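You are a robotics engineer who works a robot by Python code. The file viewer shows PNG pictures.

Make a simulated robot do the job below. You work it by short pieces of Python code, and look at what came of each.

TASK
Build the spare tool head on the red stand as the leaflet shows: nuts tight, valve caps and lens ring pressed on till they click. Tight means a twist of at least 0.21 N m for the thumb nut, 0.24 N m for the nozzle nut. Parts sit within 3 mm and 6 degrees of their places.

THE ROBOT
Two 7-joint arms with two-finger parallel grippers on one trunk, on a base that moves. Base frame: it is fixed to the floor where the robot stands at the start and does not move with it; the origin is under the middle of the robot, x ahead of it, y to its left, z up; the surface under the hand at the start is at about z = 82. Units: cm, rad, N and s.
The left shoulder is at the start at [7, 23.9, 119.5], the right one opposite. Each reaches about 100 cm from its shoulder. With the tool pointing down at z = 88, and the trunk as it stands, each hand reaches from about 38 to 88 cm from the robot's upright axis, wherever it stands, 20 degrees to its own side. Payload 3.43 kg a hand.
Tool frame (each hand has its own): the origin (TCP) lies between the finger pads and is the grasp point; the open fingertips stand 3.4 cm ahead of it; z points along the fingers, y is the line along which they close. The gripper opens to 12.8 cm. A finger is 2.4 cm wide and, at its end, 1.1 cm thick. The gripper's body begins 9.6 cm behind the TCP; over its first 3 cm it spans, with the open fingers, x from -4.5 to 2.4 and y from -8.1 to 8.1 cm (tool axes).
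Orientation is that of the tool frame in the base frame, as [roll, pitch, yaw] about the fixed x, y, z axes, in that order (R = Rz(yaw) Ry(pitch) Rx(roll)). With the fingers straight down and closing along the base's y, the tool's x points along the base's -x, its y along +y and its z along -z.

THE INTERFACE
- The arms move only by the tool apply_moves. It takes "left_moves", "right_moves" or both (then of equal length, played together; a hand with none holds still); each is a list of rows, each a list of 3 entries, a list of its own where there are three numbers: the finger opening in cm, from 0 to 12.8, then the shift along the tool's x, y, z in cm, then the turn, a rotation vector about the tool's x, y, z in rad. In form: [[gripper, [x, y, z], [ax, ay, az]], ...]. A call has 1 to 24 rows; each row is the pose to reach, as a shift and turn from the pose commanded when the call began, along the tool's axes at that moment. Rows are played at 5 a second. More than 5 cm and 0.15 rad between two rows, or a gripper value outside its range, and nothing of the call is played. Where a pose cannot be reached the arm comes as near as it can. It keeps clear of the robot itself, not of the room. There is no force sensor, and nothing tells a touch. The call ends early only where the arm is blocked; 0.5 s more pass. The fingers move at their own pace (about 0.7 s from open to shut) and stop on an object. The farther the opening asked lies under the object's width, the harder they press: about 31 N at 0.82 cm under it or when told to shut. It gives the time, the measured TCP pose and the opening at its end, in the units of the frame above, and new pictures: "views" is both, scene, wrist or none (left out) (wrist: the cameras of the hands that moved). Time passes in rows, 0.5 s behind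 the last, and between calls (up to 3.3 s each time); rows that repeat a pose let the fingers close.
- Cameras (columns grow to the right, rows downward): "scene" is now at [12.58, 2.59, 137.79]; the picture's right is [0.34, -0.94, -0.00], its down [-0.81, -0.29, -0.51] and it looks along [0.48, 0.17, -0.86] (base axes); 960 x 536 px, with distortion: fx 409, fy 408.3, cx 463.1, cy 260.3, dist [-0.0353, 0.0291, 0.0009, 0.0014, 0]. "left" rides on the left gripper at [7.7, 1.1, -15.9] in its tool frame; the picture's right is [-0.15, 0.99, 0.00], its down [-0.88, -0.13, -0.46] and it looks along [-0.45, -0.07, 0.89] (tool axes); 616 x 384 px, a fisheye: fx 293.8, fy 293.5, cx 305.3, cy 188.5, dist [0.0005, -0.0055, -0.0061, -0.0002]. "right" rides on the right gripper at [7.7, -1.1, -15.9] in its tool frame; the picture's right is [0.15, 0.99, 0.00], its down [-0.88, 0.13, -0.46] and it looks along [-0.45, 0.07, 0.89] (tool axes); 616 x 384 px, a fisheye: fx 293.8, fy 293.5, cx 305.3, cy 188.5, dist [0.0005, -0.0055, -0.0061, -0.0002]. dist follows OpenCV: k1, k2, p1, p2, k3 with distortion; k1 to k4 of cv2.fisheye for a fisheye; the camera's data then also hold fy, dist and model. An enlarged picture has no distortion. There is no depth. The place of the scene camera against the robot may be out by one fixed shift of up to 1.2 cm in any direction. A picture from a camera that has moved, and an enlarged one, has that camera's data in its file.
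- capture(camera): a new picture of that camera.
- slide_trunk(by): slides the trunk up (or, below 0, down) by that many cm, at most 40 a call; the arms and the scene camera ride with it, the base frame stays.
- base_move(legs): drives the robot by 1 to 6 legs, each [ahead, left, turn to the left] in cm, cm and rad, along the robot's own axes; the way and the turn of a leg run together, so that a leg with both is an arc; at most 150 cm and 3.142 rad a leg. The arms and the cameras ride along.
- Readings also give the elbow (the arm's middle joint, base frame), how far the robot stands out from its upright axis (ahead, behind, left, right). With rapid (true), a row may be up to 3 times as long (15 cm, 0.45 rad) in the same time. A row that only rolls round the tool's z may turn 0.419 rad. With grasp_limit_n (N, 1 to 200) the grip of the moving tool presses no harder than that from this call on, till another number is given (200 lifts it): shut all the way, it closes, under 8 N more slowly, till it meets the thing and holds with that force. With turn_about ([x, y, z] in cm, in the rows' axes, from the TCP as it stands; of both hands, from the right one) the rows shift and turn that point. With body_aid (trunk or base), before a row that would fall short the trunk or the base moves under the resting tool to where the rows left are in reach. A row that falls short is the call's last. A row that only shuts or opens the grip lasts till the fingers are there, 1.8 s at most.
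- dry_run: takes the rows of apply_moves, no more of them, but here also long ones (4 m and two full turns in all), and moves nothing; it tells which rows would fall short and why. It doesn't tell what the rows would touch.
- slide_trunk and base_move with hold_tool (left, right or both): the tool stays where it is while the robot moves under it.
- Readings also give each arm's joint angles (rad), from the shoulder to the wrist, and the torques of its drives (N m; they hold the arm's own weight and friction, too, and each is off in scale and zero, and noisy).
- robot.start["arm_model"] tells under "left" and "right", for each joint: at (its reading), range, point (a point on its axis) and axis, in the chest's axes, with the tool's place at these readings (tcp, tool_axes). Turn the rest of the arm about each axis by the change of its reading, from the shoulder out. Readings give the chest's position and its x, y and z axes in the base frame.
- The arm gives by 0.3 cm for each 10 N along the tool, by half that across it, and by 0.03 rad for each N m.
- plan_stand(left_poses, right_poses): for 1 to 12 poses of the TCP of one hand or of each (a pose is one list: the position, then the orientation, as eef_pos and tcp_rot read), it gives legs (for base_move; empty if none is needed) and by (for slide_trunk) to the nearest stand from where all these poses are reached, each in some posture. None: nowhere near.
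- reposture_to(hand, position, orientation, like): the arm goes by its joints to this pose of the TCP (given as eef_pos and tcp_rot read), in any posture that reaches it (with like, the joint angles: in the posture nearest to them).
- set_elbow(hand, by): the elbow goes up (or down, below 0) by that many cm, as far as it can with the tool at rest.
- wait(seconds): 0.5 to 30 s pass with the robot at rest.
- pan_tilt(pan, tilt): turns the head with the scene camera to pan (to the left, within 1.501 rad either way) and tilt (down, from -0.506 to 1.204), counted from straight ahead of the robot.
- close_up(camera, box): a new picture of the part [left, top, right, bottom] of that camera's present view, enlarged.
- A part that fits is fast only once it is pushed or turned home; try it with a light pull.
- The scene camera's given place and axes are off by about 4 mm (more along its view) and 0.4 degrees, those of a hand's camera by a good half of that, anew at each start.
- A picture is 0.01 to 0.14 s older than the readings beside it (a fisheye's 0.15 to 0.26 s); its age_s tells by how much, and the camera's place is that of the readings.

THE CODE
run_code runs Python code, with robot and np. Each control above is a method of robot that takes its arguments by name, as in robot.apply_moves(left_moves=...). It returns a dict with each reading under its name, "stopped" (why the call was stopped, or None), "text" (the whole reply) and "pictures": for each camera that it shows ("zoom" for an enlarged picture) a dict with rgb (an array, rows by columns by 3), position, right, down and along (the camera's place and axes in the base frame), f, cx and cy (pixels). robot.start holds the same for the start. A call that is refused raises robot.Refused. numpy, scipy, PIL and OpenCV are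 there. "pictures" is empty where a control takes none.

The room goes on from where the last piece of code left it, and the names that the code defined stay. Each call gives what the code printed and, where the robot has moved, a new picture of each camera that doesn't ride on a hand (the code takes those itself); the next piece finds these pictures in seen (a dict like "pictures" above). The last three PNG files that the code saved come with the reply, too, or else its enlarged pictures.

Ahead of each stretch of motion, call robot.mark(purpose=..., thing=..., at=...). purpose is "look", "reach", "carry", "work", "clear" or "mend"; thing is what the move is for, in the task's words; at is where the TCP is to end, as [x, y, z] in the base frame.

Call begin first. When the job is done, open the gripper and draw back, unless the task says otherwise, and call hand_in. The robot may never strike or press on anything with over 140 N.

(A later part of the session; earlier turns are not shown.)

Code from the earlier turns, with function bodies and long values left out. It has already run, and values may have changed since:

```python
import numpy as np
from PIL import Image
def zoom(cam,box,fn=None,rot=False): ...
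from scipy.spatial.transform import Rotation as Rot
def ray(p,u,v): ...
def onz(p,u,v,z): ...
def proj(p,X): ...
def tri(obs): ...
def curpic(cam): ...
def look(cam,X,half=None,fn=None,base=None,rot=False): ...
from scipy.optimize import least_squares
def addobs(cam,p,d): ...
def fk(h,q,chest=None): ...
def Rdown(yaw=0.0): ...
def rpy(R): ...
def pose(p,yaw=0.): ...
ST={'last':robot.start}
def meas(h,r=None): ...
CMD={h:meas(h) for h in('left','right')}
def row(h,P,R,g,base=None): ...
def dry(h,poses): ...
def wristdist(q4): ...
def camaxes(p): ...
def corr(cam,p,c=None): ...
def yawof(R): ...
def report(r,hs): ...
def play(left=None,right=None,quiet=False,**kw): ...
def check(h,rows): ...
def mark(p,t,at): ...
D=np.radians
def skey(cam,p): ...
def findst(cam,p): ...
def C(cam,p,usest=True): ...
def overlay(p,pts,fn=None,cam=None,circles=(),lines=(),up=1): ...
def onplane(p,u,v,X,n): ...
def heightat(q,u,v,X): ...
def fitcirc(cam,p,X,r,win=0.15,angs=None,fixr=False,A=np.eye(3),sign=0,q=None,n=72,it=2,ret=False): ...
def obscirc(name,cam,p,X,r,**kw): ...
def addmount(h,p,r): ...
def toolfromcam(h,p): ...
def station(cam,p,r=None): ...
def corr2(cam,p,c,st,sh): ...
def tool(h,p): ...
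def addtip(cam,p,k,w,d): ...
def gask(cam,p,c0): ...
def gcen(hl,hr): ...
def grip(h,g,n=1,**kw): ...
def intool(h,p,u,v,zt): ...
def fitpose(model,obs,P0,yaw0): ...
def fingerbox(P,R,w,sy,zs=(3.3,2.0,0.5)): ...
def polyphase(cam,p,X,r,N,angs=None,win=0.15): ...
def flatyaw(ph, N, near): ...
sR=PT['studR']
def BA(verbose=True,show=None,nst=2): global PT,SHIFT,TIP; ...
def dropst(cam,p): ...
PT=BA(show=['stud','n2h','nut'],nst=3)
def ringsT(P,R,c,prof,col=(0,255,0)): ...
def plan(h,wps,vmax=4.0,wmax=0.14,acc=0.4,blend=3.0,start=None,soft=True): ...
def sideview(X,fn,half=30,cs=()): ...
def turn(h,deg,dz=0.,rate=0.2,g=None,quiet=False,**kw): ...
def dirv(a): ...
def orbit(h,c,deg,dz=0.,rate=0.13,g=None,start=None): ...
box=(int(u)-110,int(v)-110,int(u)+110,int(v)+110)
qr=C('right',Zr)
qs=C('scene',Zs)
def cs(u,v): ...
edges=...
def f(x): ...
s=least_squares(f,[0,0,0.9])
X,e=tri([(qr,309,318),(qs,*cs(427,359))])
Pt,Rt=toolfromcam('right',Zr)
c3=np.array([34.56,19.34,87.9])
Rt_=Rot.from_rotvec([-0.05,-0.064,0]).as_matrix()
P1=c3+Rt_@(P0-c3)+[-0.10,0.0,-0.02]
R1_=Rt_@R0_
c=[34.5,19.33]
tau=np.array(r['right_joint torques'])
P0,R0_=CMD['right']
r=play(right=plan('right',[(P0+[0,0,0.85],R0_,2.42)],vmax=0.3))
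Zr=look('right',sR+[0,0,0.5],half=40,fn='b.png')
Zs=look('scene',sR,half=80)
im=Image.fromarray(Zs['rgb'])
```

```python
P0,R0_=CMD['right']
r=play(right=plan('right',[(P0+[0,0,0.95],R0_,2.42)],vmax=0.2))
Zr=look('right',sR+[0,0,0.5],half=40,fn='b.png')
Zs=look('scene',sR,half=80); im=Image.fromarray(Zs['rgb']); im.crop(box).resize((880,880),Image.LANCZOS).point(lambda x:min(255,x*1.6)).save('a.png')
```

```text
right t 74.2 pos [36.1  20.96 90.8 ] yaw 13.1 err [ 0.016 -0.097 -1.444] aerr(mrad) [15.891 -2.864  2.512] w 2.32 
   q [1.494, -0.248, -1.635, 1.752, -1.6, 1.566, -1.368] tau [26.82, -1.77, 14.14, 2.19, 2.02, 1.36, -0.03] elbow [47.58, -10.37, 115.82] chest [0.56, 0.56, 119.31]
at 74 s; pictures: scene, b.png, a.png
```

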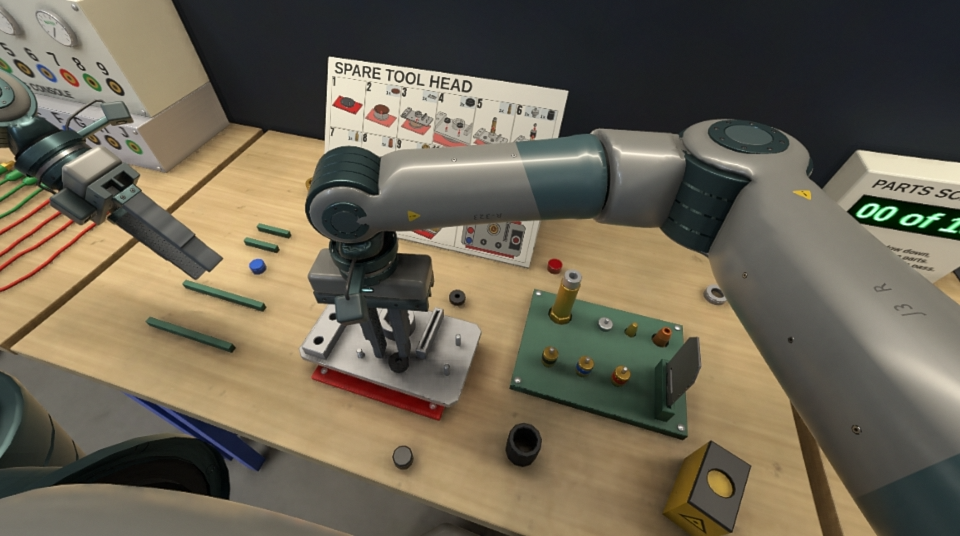

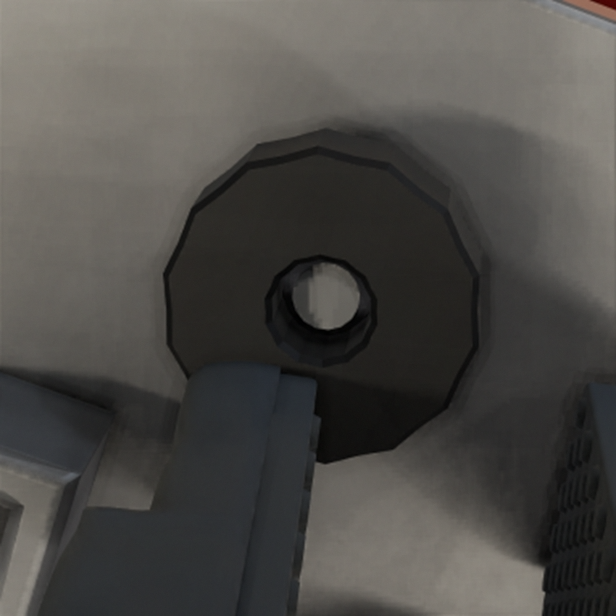

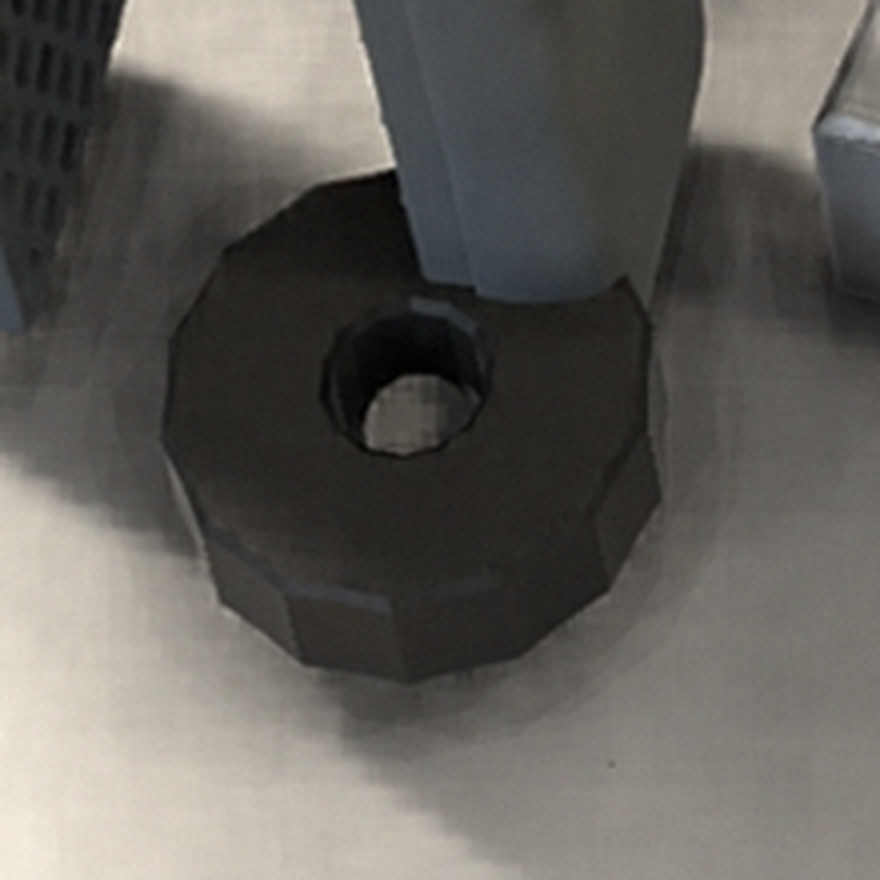

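```python
P0,R0_=CMD['right']
def nutview():
    Zr=look('right',sR+[0,0,0.5],half=45,fn='b.png')
    Zs=look('scene',sR,half=80); im=Image.fromarray(Zs['rgb']); im.crop(box).resize((880,880),Image.LANCZOS).point(lambda x:min(255,x*1.6)).save('a.png')
r=play(right=plan('right',[(P0+dirv(8)*1.35+[0,0,0.2],R0_,2.42)],vmax=0.25))
nutview()
```

```text
right t 76.1 pos [36.13 20.97 90.8 ] yaw 12.9 err [-1.291 -0.275 -1.644] aerr(mrad) [22.553  3.759 -1.994] w 2.38 
   q [1.491, -0.244, -1.635, 1.733, -1.592, 1.56, -1.388] tau [34.52, 5.03, 15.56, -8.67, -8.73, 2.11, -0.81] elbow [47.62, -10.48, 116.13] chest [0.17, 0.4, 119.27]
at 76 s; pictures: scene, b.png, a.png
```

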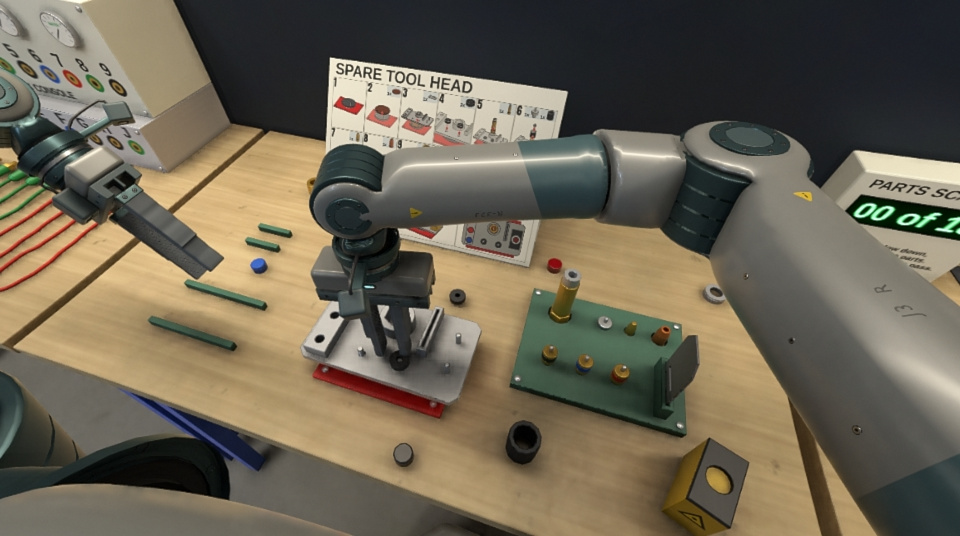

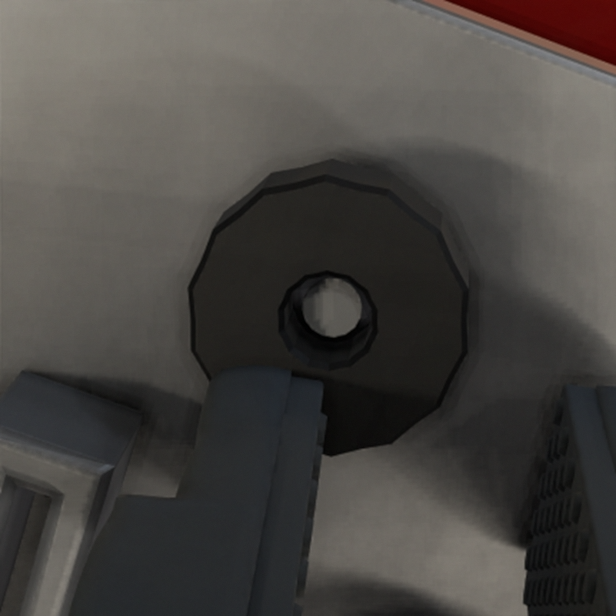

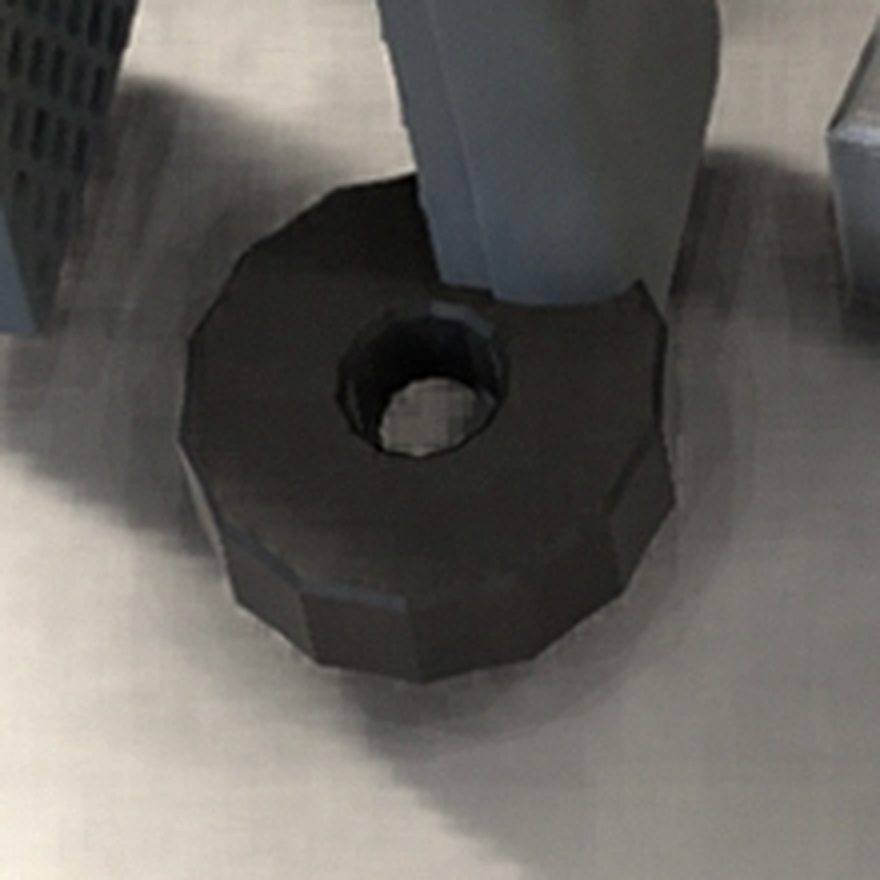

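```python
E=np.array([0.9,-1.7,2.85]); PB,RB=CMD['right']; EW=PB+RB@E
def tilt(ax,deg):
    Rn_=RB@Rot.from_rotvec(np.array(ax)*D(deg)).as_matrix(); return (EW-Rn_@E,Rn_,2.42)
r=play(right=[tilt([0,1,0],a) for a in(-1.5,-3.5,-5.5,-7,-7.5,-7.5)])
nutview()
```

```text
right t 77.4 pos [36.07 20.92 90.84] yaw 13.0 err [-0.986 -0.246 -1.719] aerr(mrad) [  0.076 113.33   -4.482] w 2.33 
   q [1.497, -0.241, -1.639, 1.761, -1.611, 1.553, -1.365] tau [35.6, 3.22, 15.11, -5.86, -10.11, 3.1, -0.51] elbow [47.52, -10.41, 115.93] chest [0.26, 0.57, 119.24]
at 77 s; pictures: scene, b.png, a.png
```

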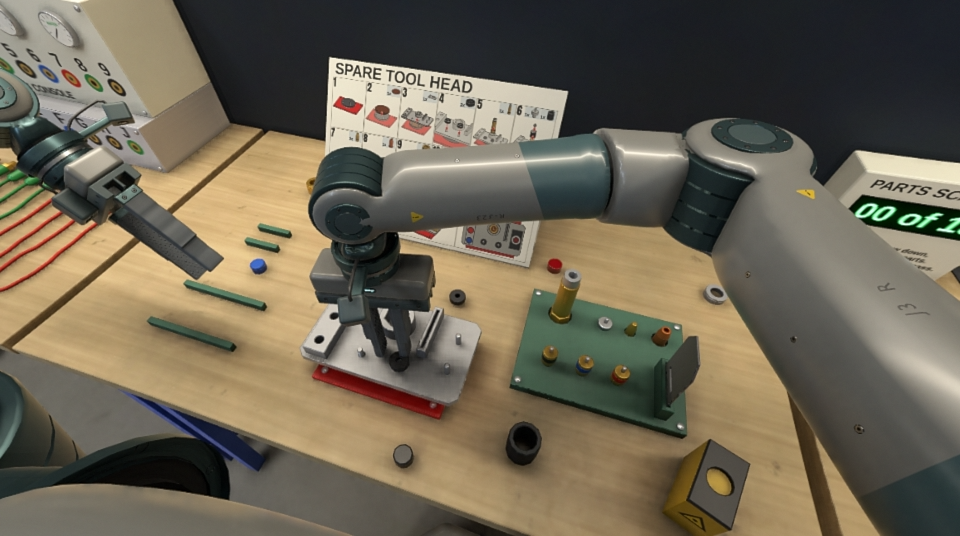

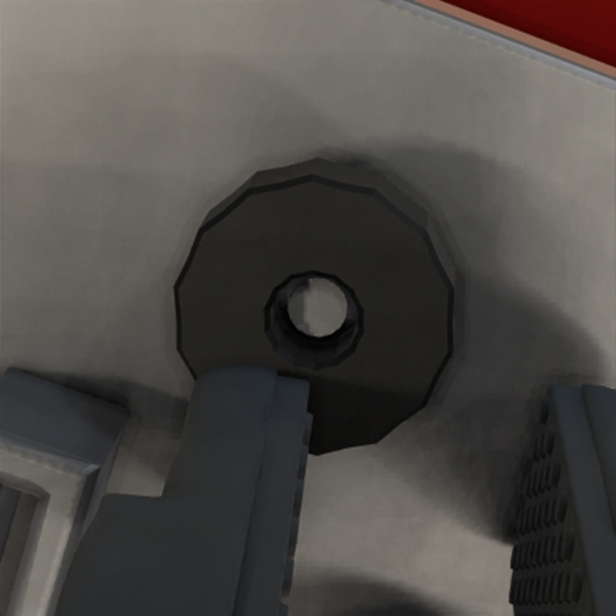

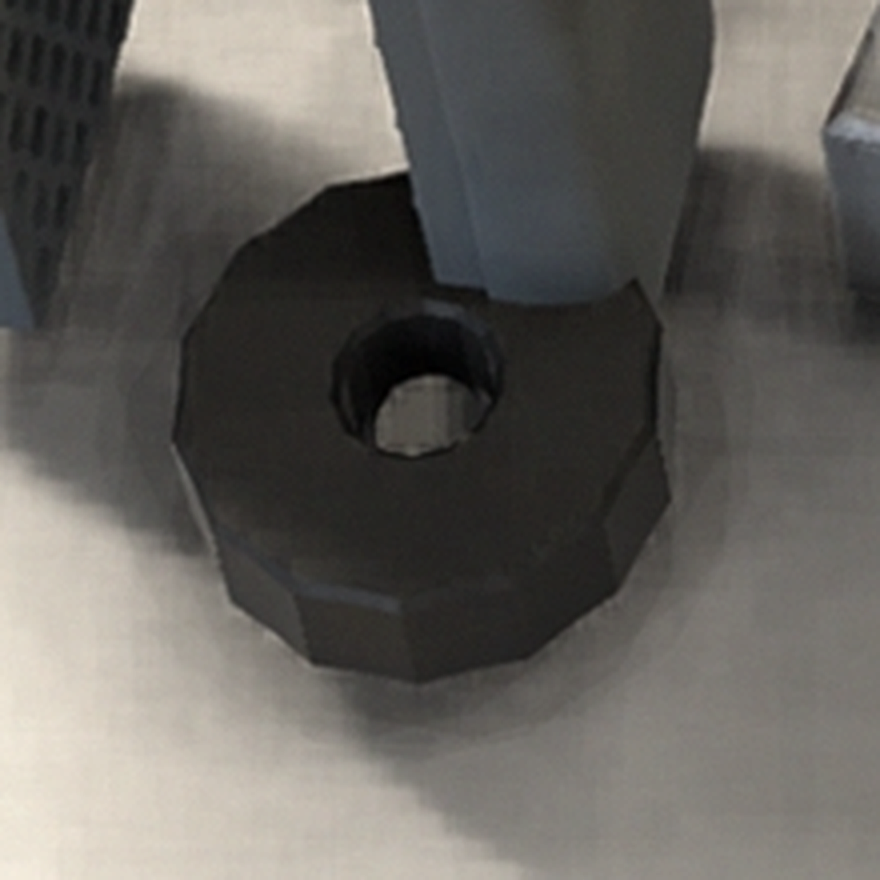

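```python
r=play(right=[tilt([0,1,0],a) for a in(-9,-11,-13,-14.5,-15,-15)])
nutview()
```

```text
right t 78.7 pos [35.66 20.79 90.97] yaw 13.2 err [-1.02  -0.293 -1.655] aerr(mrad) [  3.544 129.406  -4.565] w 2.34 
   q [1.529, -0.251, -1.667, 1.845, -1.707, 1.541, -1.265] tau [35.18, 3.62, 13.75, -5.6, -11.33, 4.23, -0.58] elbow [47.65, -10.13, 117.16] chest [0.26, 0.56, 119.24]
at 79 s; pictures: scene, b.png, a.png
```

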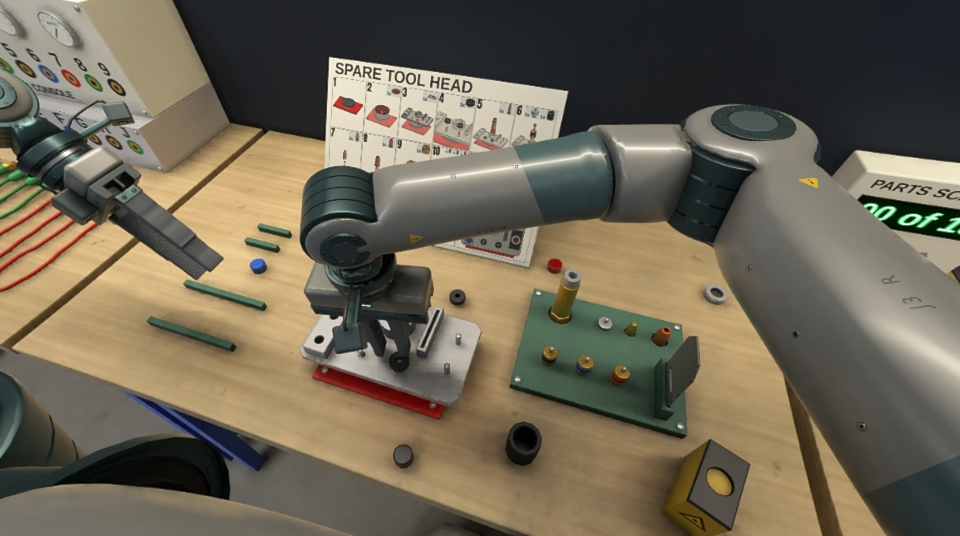

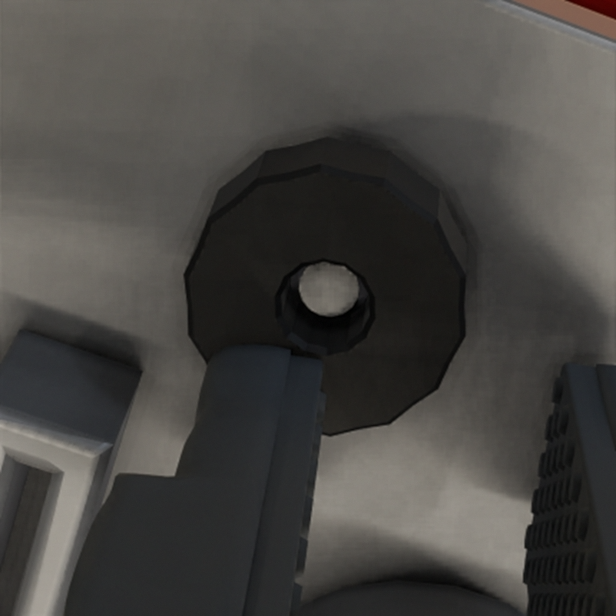

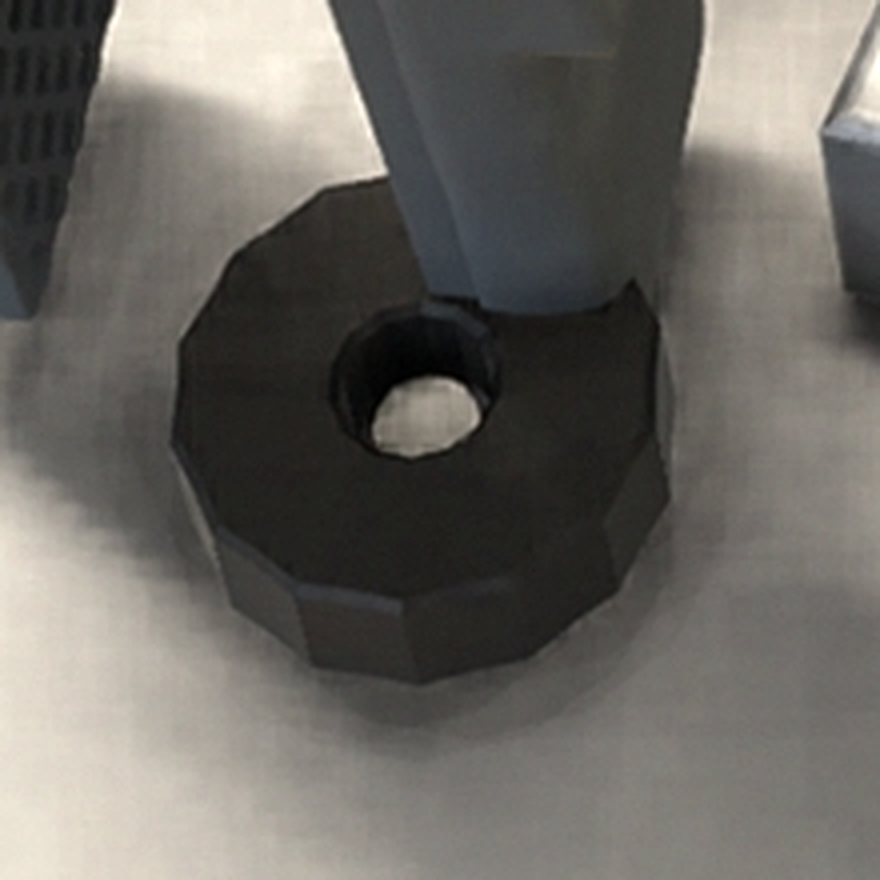

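```python
def prog(r):
    P,R=meas('right',r); X=P+R@E; a=Rot.from_matrix(RB.T@R).as_rotvec()
    print('E',X,'rel stud',np.round([(X-sR)@dirv(13),(X-sR)@dirv(103)],2),'tilt',np.degrees(a))
prog(ST['last'])
r=play(right=[tilt([0,1,0],a) for a in(-11,-6,-1,4,8,11,13,14,14)]); prog(r)
nutview()
```

```text
E [35.4   18.917 88.098] rel stud [ 0.85 -0.47] tilt [-1.883 -7.82  -0.002]
right t 80.8 pos [36.67 21.15 90.59] yaw 12.6 err [-1.382 -0.222 -1.513] aerr(mrad) [ 50.442 -35.351  -3.632] w 2.36 
   q [1.436, -0.23, -1.595, 1.59, -1.445, 1.583, -1.541] tau [33.77, 4.07, 15.03, -7.69, -3.5, 1.83, -0.13] elbow [47.61, -11.11, 114.03] chest [0.15, 0.27, 119.21]
E [35.497 19.104 88.088] rel stud [ 0.98 -0.31] tilt [-2.385 11.386 -0.078]
at 81 s; pictures: scene, b.png, a.png
```

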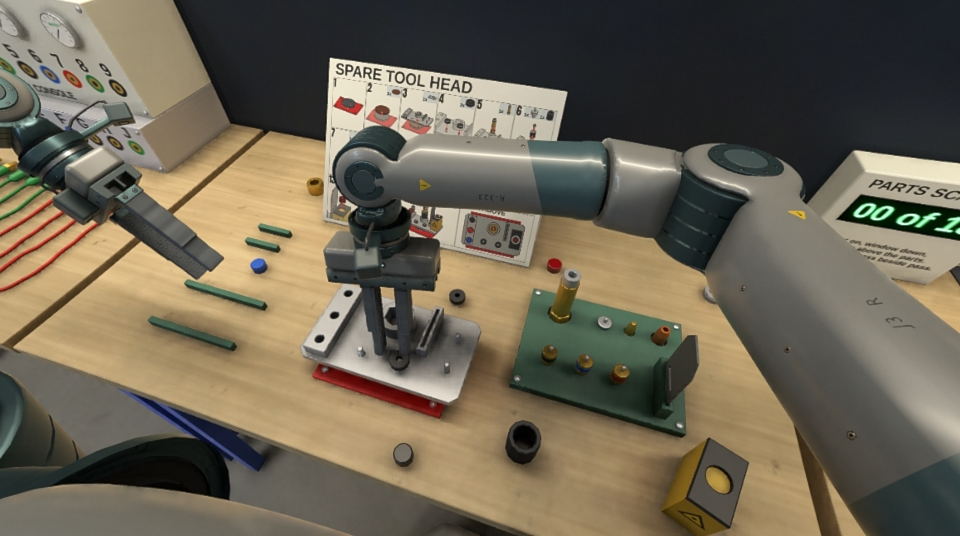

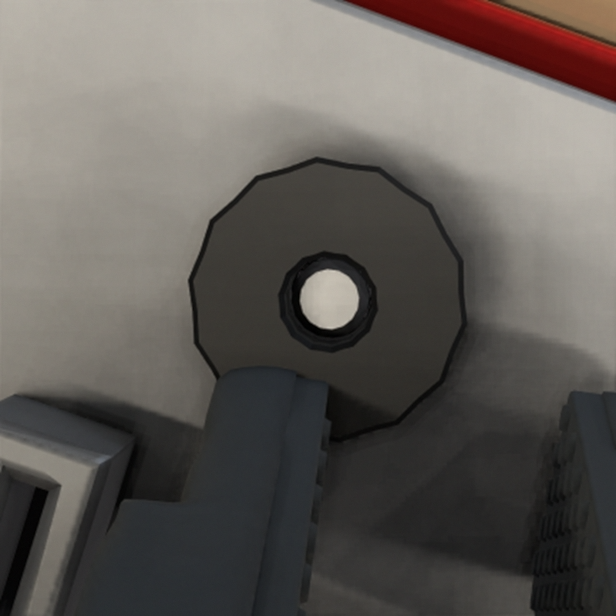

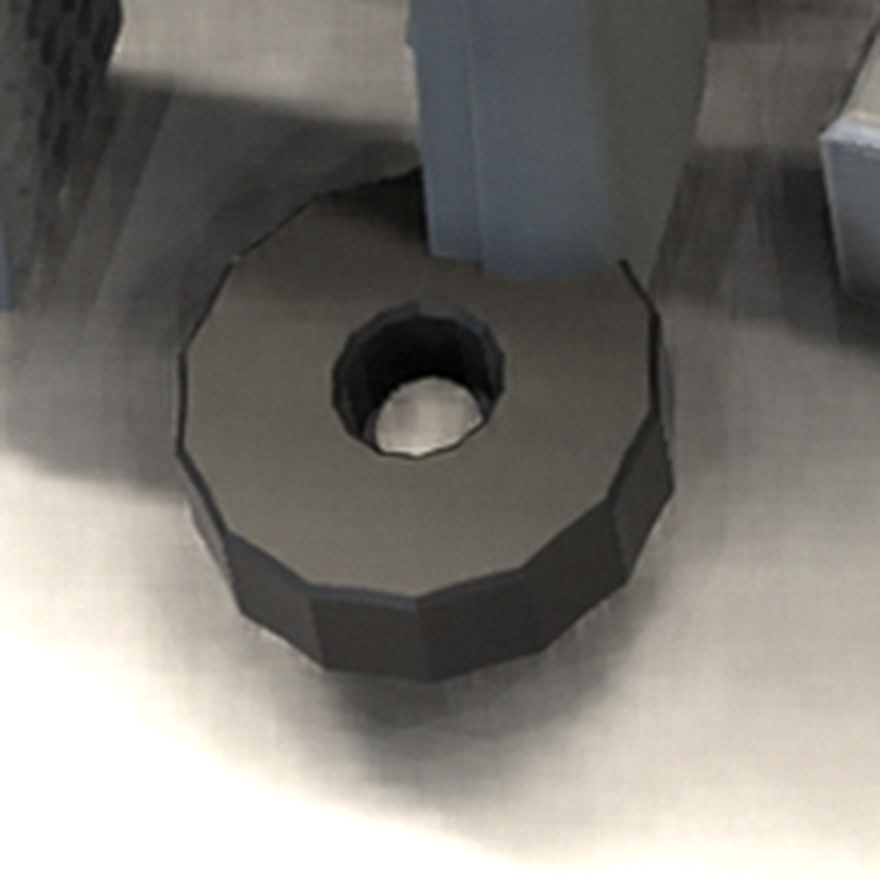

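```python
EW=EW+[0,0,0.5]
r=play(right=[tilt([0,1,0],a) for a in(17,20,21,17,11,5,1,0,0)]); prog(r)
nutview()
```

```text
right t 82.8 pos [36.48 20.97 90.87] yaw 12.8 err [-0.941 -0.275 -2.074] aerr(mrad) [30.812 96.901 -6.995] w 2.36 
   q [1.471, -0.222, -1.614, 1.696, -1.529, 1.545, -1.447] tau [38.46, 2.31, 17.63, -4.98, -7.84, 2.78, -0.11] elbow [47.79, -11.22, 115.0] chest [0.36, 0.47, 119.17]
E [35.585 19.013 88.189] rel stud [ 1.05 -0.42] tilt [-2.979  5.022 -0.054]
at 83 s; pictures: scene, b.png, a.png
```

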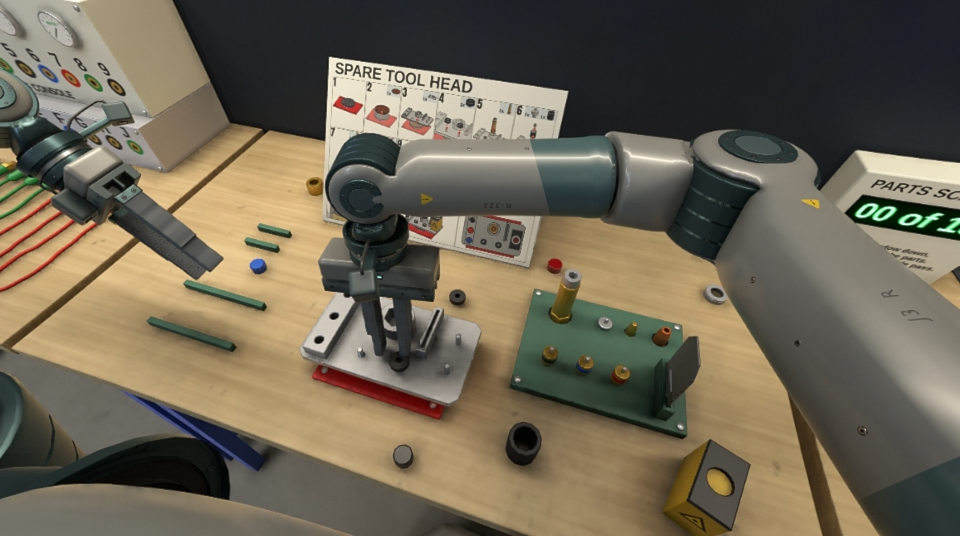

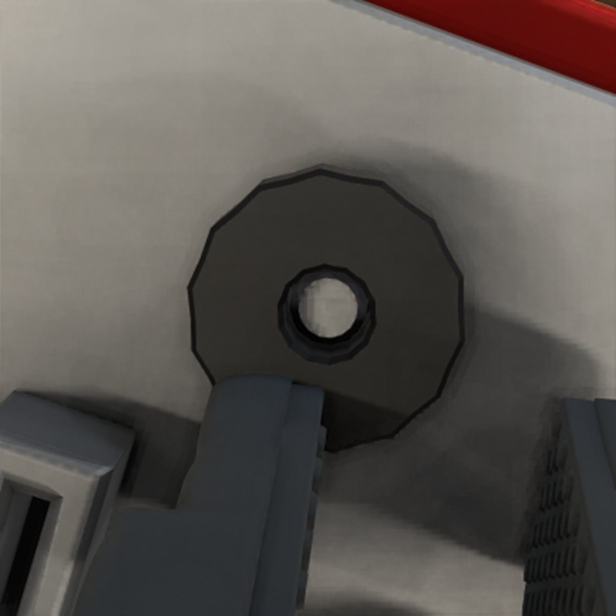

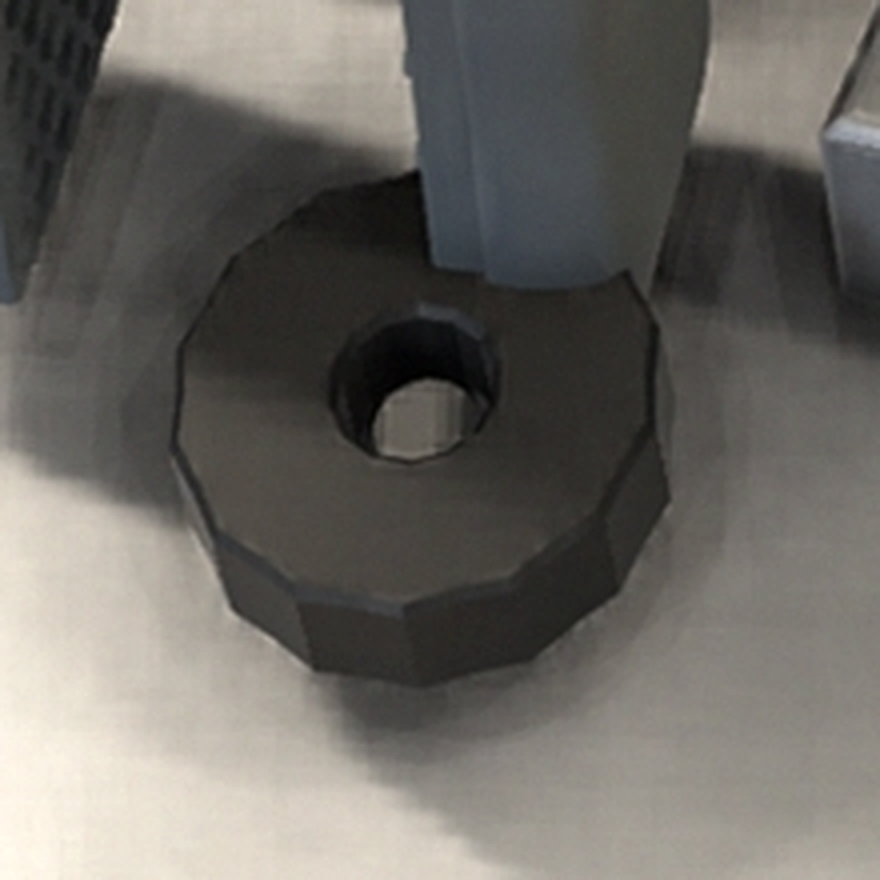

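```python
EW=EW+dirv(10)*0.4+[0,0,0.2]
for cyc in range(3):
    r=play(right=[tilt([0,1,0],a) for a in(4,10,16,20,22,19,13,7,1,-3,-4)],quiet=True); prog(r)
    e=meas('right')[0]-CMD['right'][0]; print(e,r['right_joint torques'])
    if e[2]>-0.7: break
nutview()
```

```text
E [35.566 19.069 88.221] rel stud [ 1.05 -0.36] tilt [-1.156  1.079  0.217]
[-1.362 -0.203 -2.281] [39.73, 5.88, 16.87, -7.1, -10.18, 3.8, -0.65]
E [35.673 19.005 88.25 ] rel stud [ 1.13 -0.44] tilt [-1.323  0.274  0.197]
[-1.292 -0.283 -2.231] [39.06, 6.46, 17.27, -7.65, -9.84, 3.78, -0.76]
E [35.704 19.046 88.582] rel stud [ 1.17 -0.41] tilt [-1.086 -0.017  0.095]
[-1.282 -0.233 -1.901] [37.87, 6.39, 15.91, -7.32, -9.61, 3.49, -0.6]
at 91 s; pictures: scene, b.png, a.png
```

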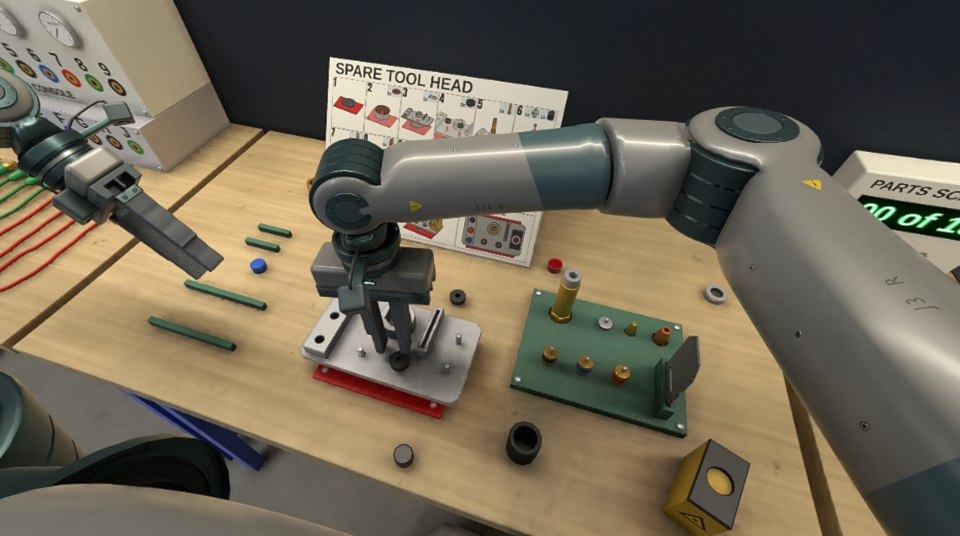

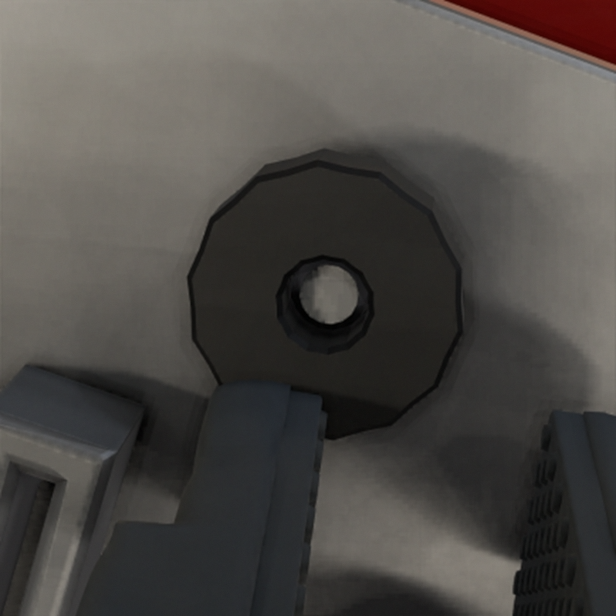

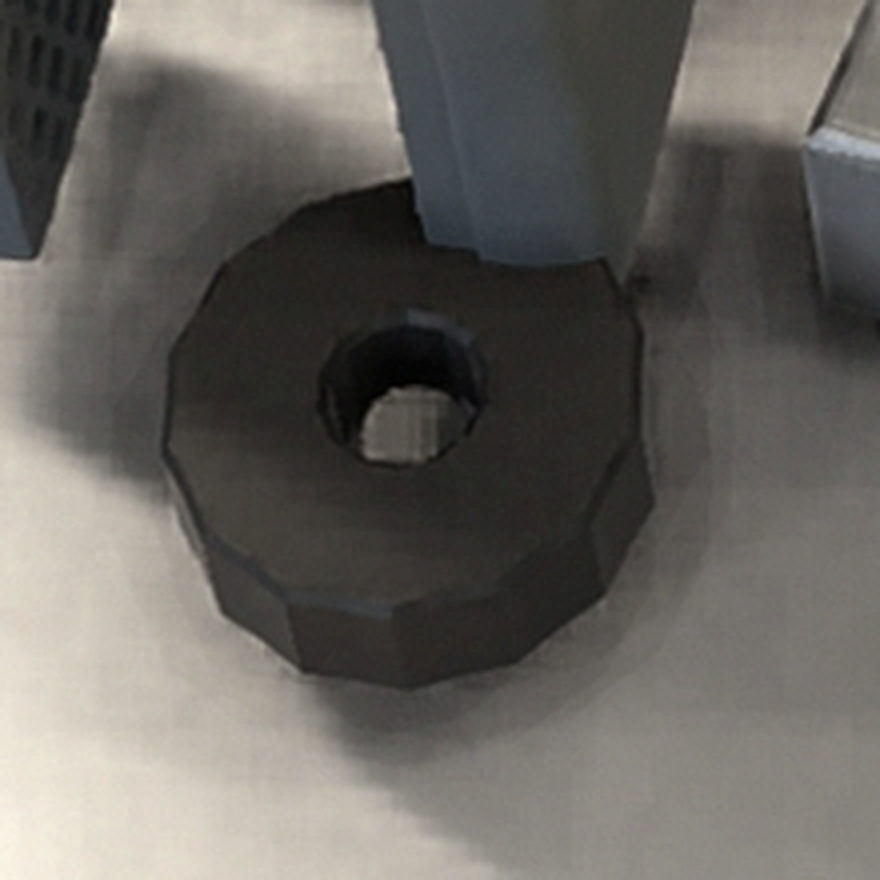

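```python
EW=EW-dirv(10)*0.6+[0,0,0.25]
for cyc in range(3):
    r=play(right=[tilt([0,1,0],a) for a in(1,7,12,16,17,14,8,2,-3,-5)],quiet=True); prog(r)
    e=meas('right')[0]-CMD['right'][0]; print(e,r['right_joint torques'])
    if e[2]>-0.7: break
nutview()
```

```text
E [35.773 19.034 88.364] rel stud [ 1.24 -0.44] tilt [-1.373 -2.247  0.25 ]
[-0.672 -0.168 -2.336] [35.42, 2.76, 17.18, -3.76, -5.24, 3.21, -0.44]
E [35.89  18.896 88.477] rel stud [ 1.32 -0.6 ] tilt [-1.364 -2.657  0.039]
[-0.582 -0.308 -2.216] [34.12, 2.95, 16.39, -3.26, -4.56, 3.06, -0.39]
E [36.003 19.122 88.626] rel stud [ 1.48 -0.4 ] tilt [-1.191 -3.061  0.003]
[-0.492 -0.078 -2.066] [34.09, 2.3, 16.44, -2.83, -3.5, 3.06, -0.48]
at 98 s; pictures: scene, b.png, a.png
```

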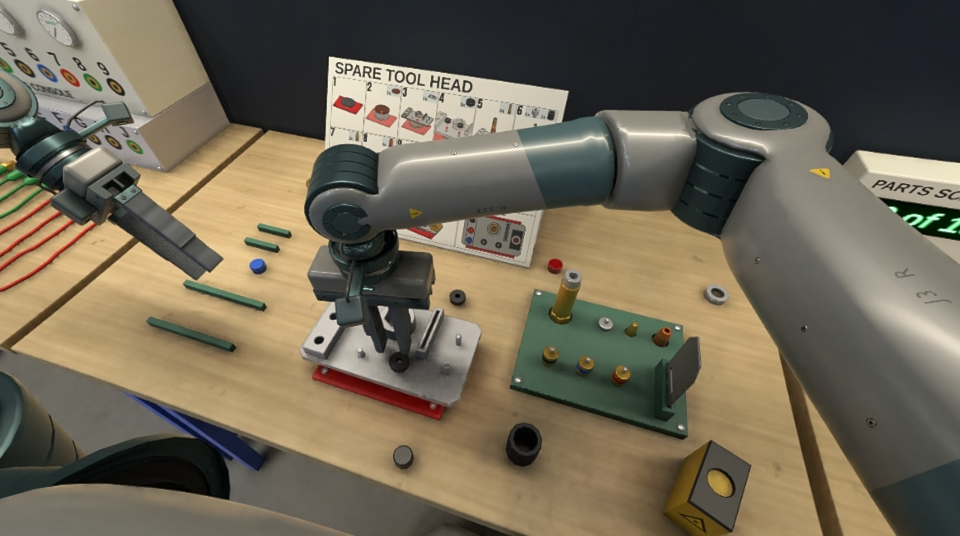

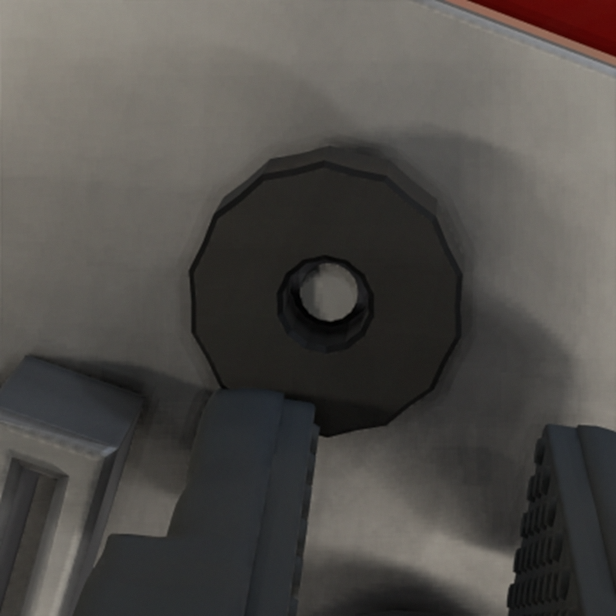

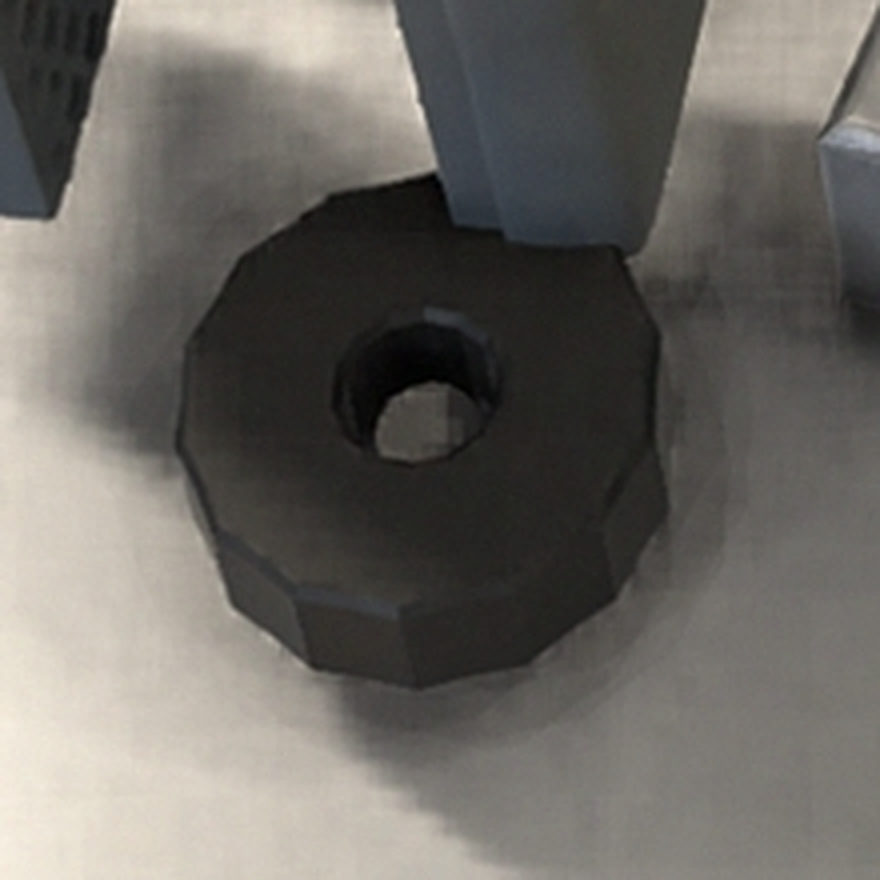

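```python
EW=EW+dirv(10)*0.3+[0,0,0.3]
for cyc in range(4):
    r=play(right=[tilt([0,1,0],a) for a in(1,7,12,16,17,14,8,2,-3,-5)],quiet=True); prog(r)
    e=meas('right')[0]-CMD['right'][0]; print(e,r['right_joint torques'])
    if e[2]>-0.7: break
nutview()
```

```text
E [35.844 18.977 88.569] rel stud [ 1.29 -0.51] tilt [-1.538 -2.827  0.099]
[-0.928 -0.291 -2.416] [37.31, 4.53, 18.84, -4.82, -5.6, 3.51, -0.49]
E [36.001 19.043 88.721] rel stud [ 1.46 -0.48] tilt [-1.424 -2.941  0.107]
[-0.778 -0.221 -2.266] [36.32, 3.73, 17.67, -5.18, -5.65, 3.07, -0.52]
E [35.956 18.977 88.793] rel stud [ 1.4  -0.53] tilt [-1.42  -3.404  0.012]
[-0.848 -0.291 -2.186] [36.37, 4.86, 16.93, -5.54, -5.67, 3.49, -0.54]
E [35.906 19.103 88.864] rel stud [ 1.38 -0.4 ] tilt [-1.306 -3.576  0.023]
[-0.908 -0.161 -2.116] [34.33, 4.17, 16.51, -5.54, -5.26, 3.06, -0.55]
at 107 s; pictures: scene, b.png, a.png
```

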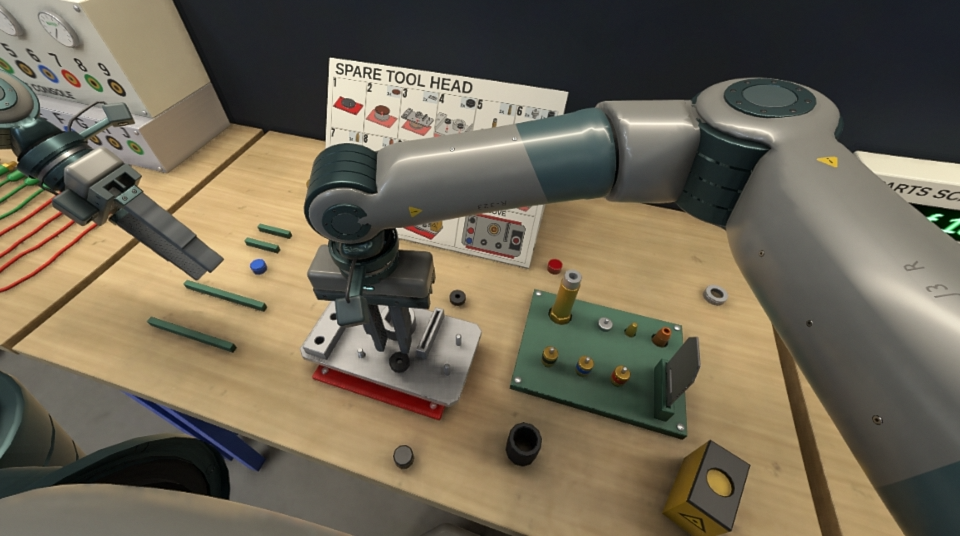

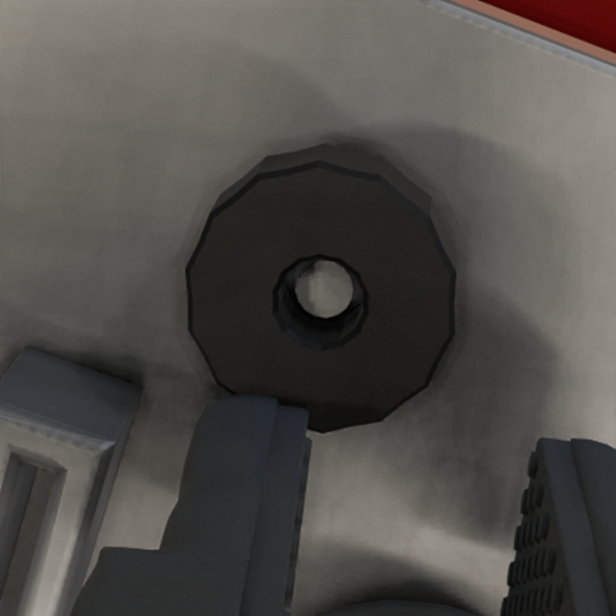

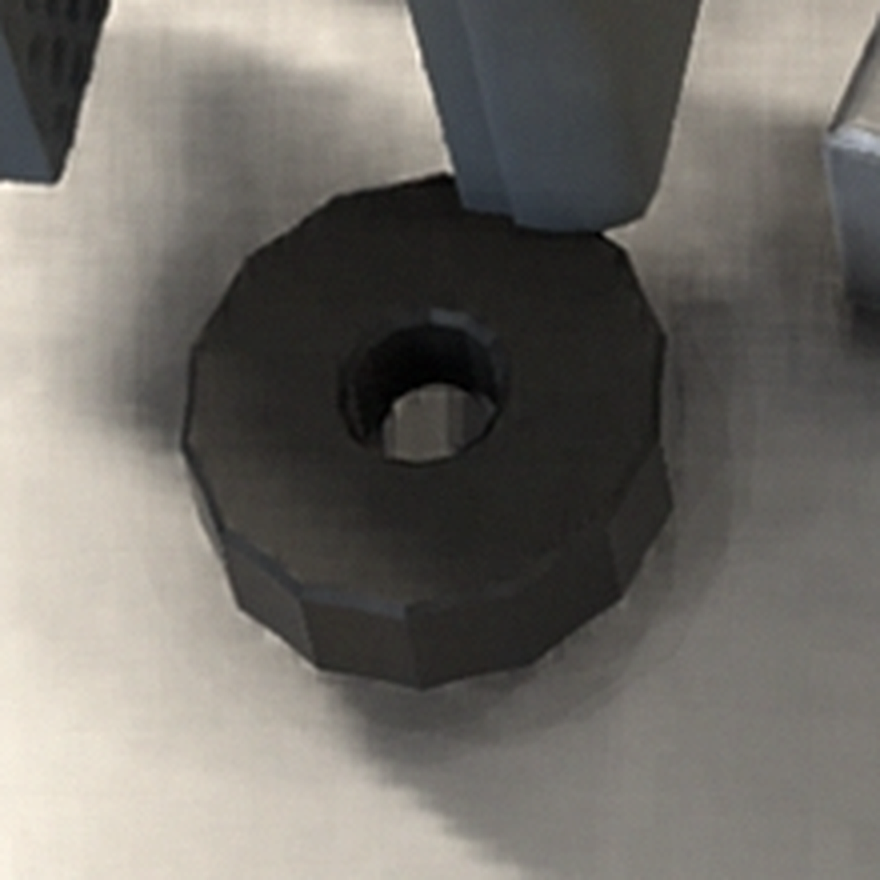

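```python
EW=EW+[0,0,0.6]
def tilt2(ax,ay):
    Rn_=RB@Rot.from_rotvec([D(ax),D(ay),0]).as_matrix(); return (EW-Rn_@E,Rn_,2.42)
for cyc in range(3):
    r=play(right=[tilt2(a,-3) for a in(4,9,13,14,9,2,-5,-11,-13,-9,-3,0)],quiet=True); prog(r)
    e=meas('right')[0]-CMD['right'][0]; print(e,r['right_joint torques'])
    if e[2]>-0.7: break
nutview()
```

```text
!! time: 108.0
left_eef_pos: [35.0, 49.58, 97.81]
left_tcp_rot: [2.445, -0.059, -0.066]
left_width: 6.84
left_joint angles: [1.335, 1.787, -1.482, 1.939, -0.867, 1.353, -0.072]
left_joint torques: [2.2, 6.58, 10.62, -0.67, 0.92, -0.11, -0.2]
left_elbow: [0.97, 66.61, 121.14]
right_eef_pos: [36.54, 20.95, 91.65]
right_tcp_rot: [-3.034, -0.018, -2.916]
right_width: 2.23
right_joint angles: [1.593, -0.298, -1.7, 1.705, -1.531, 1.534, -1.372]
right_joint torques: [17.18, -1.23, 2.51, -1.06, -0.16, 0.42, -0.13]
right_elbow: [46.93, -8.43, 120.11]
right joints allow a turn about the tool's z of: [4.363, -1.571]
trunk travel left (down, up): [-67.4, 26.6]
robot x, y, heading: [0.03, -0.21, 0.001]
stands out: [54.5, 29.9, 74.3, 31.2]
chest position: [0.24, 0.25, 119.45]
chest axes: [[1.0, -0.0003, -0.0029], [0.0003, 1.0, -0.0018], [0.0029, 0.0018, 1.0]]
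head pan, tilt: [0.346, 0.848]
stopped in row 3 (right hand): the arm was blocked; the commanded pose is now the measured one
right t 108.0 pos [36.54 20.95 91.65] yaw 12.9 err [-0.835 -0.282 -2.696] aerr(mrad) [-53.346  -1.116  -1.898] w 2.23 
   q [1.593, -0.298, -1.7, 1.705, -1.531, 1.534, -1.372] tau [17.18, -1.23, 2.51, -1.06, -0.16, 0.42, -0.13] elbow [46.93, -8.43, 120.11] chest [0.24, 0.25, 119.45]
STOPPED stopped in row 3 (right hand): the arm was blocked; the commanded pose is now the measured one 
 time: 108.0
left_eef_pos: [35.0, 49.58, 97.81]
left_tcp_rot: [2.445, -0.059, -0.066]
left_width: 6.84
left_joint angles: [1.335, 1.787, -1.482, 1.939, -0.867, 1.353, -0.072]
left_joint torques: [2.2, 6.58, 10.62, -0.67, 0.92, -0.11, -0.2]
left_elbow: [0.97, 66.61, 121.14]
right_eef_pos: [36.54, 20.95, 91.65]
right_tcp_rot: [-3.034, -0.018, -2.916]
right_width: 2.23
right_joint angles: [1.593, -0.298, -1.7, 1.705, -1.531, 1.534, -1.372]
right_joint torques: [17.18, -1.23, 2.51, -1.06, -0.16, 0.42, -0.13]
right_elbow: [46.93, -8.43, 120.11]
right joints allow a turn about the tool's z of: [4.363, -1.571]
trunk travel left (down, up): [-67.4, 26.6]
robot x, y, heading: [0.03, -0.21, 0.001]
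stands out: [54.5, 29.9, 74.3, 31.2]
chest position: [0.24, 0.25, 119.45]
chest axes: [[1.0, -0.0003, -0.0029], [0.0003, 1.0, -0.0018], [0.0029, 0.0018, 1.0]]
head pan, tilt: [0.346, 0.848]
stopped in row 3 (right hand): the arm was blocked; the commanded pose is now the measured one
Traceback (most recent call last):
  File "code78", line 5, in <module>
    r=play(right=[tilt2(a,-3) for a in(4,9,13,14,9,2,-5,-11,-13,-9,-3,0)],quiet=True); prog(r)
  File "code13", line 49, in play
    print('!!',r['text']); report(r,seq); raise RuntimeError('stopped')
                                          ^^^^^^^^^^^^^^^^^^^^^^^^^^^^^
RuntimeError: stopped
at 108 s; pictures: scene
```

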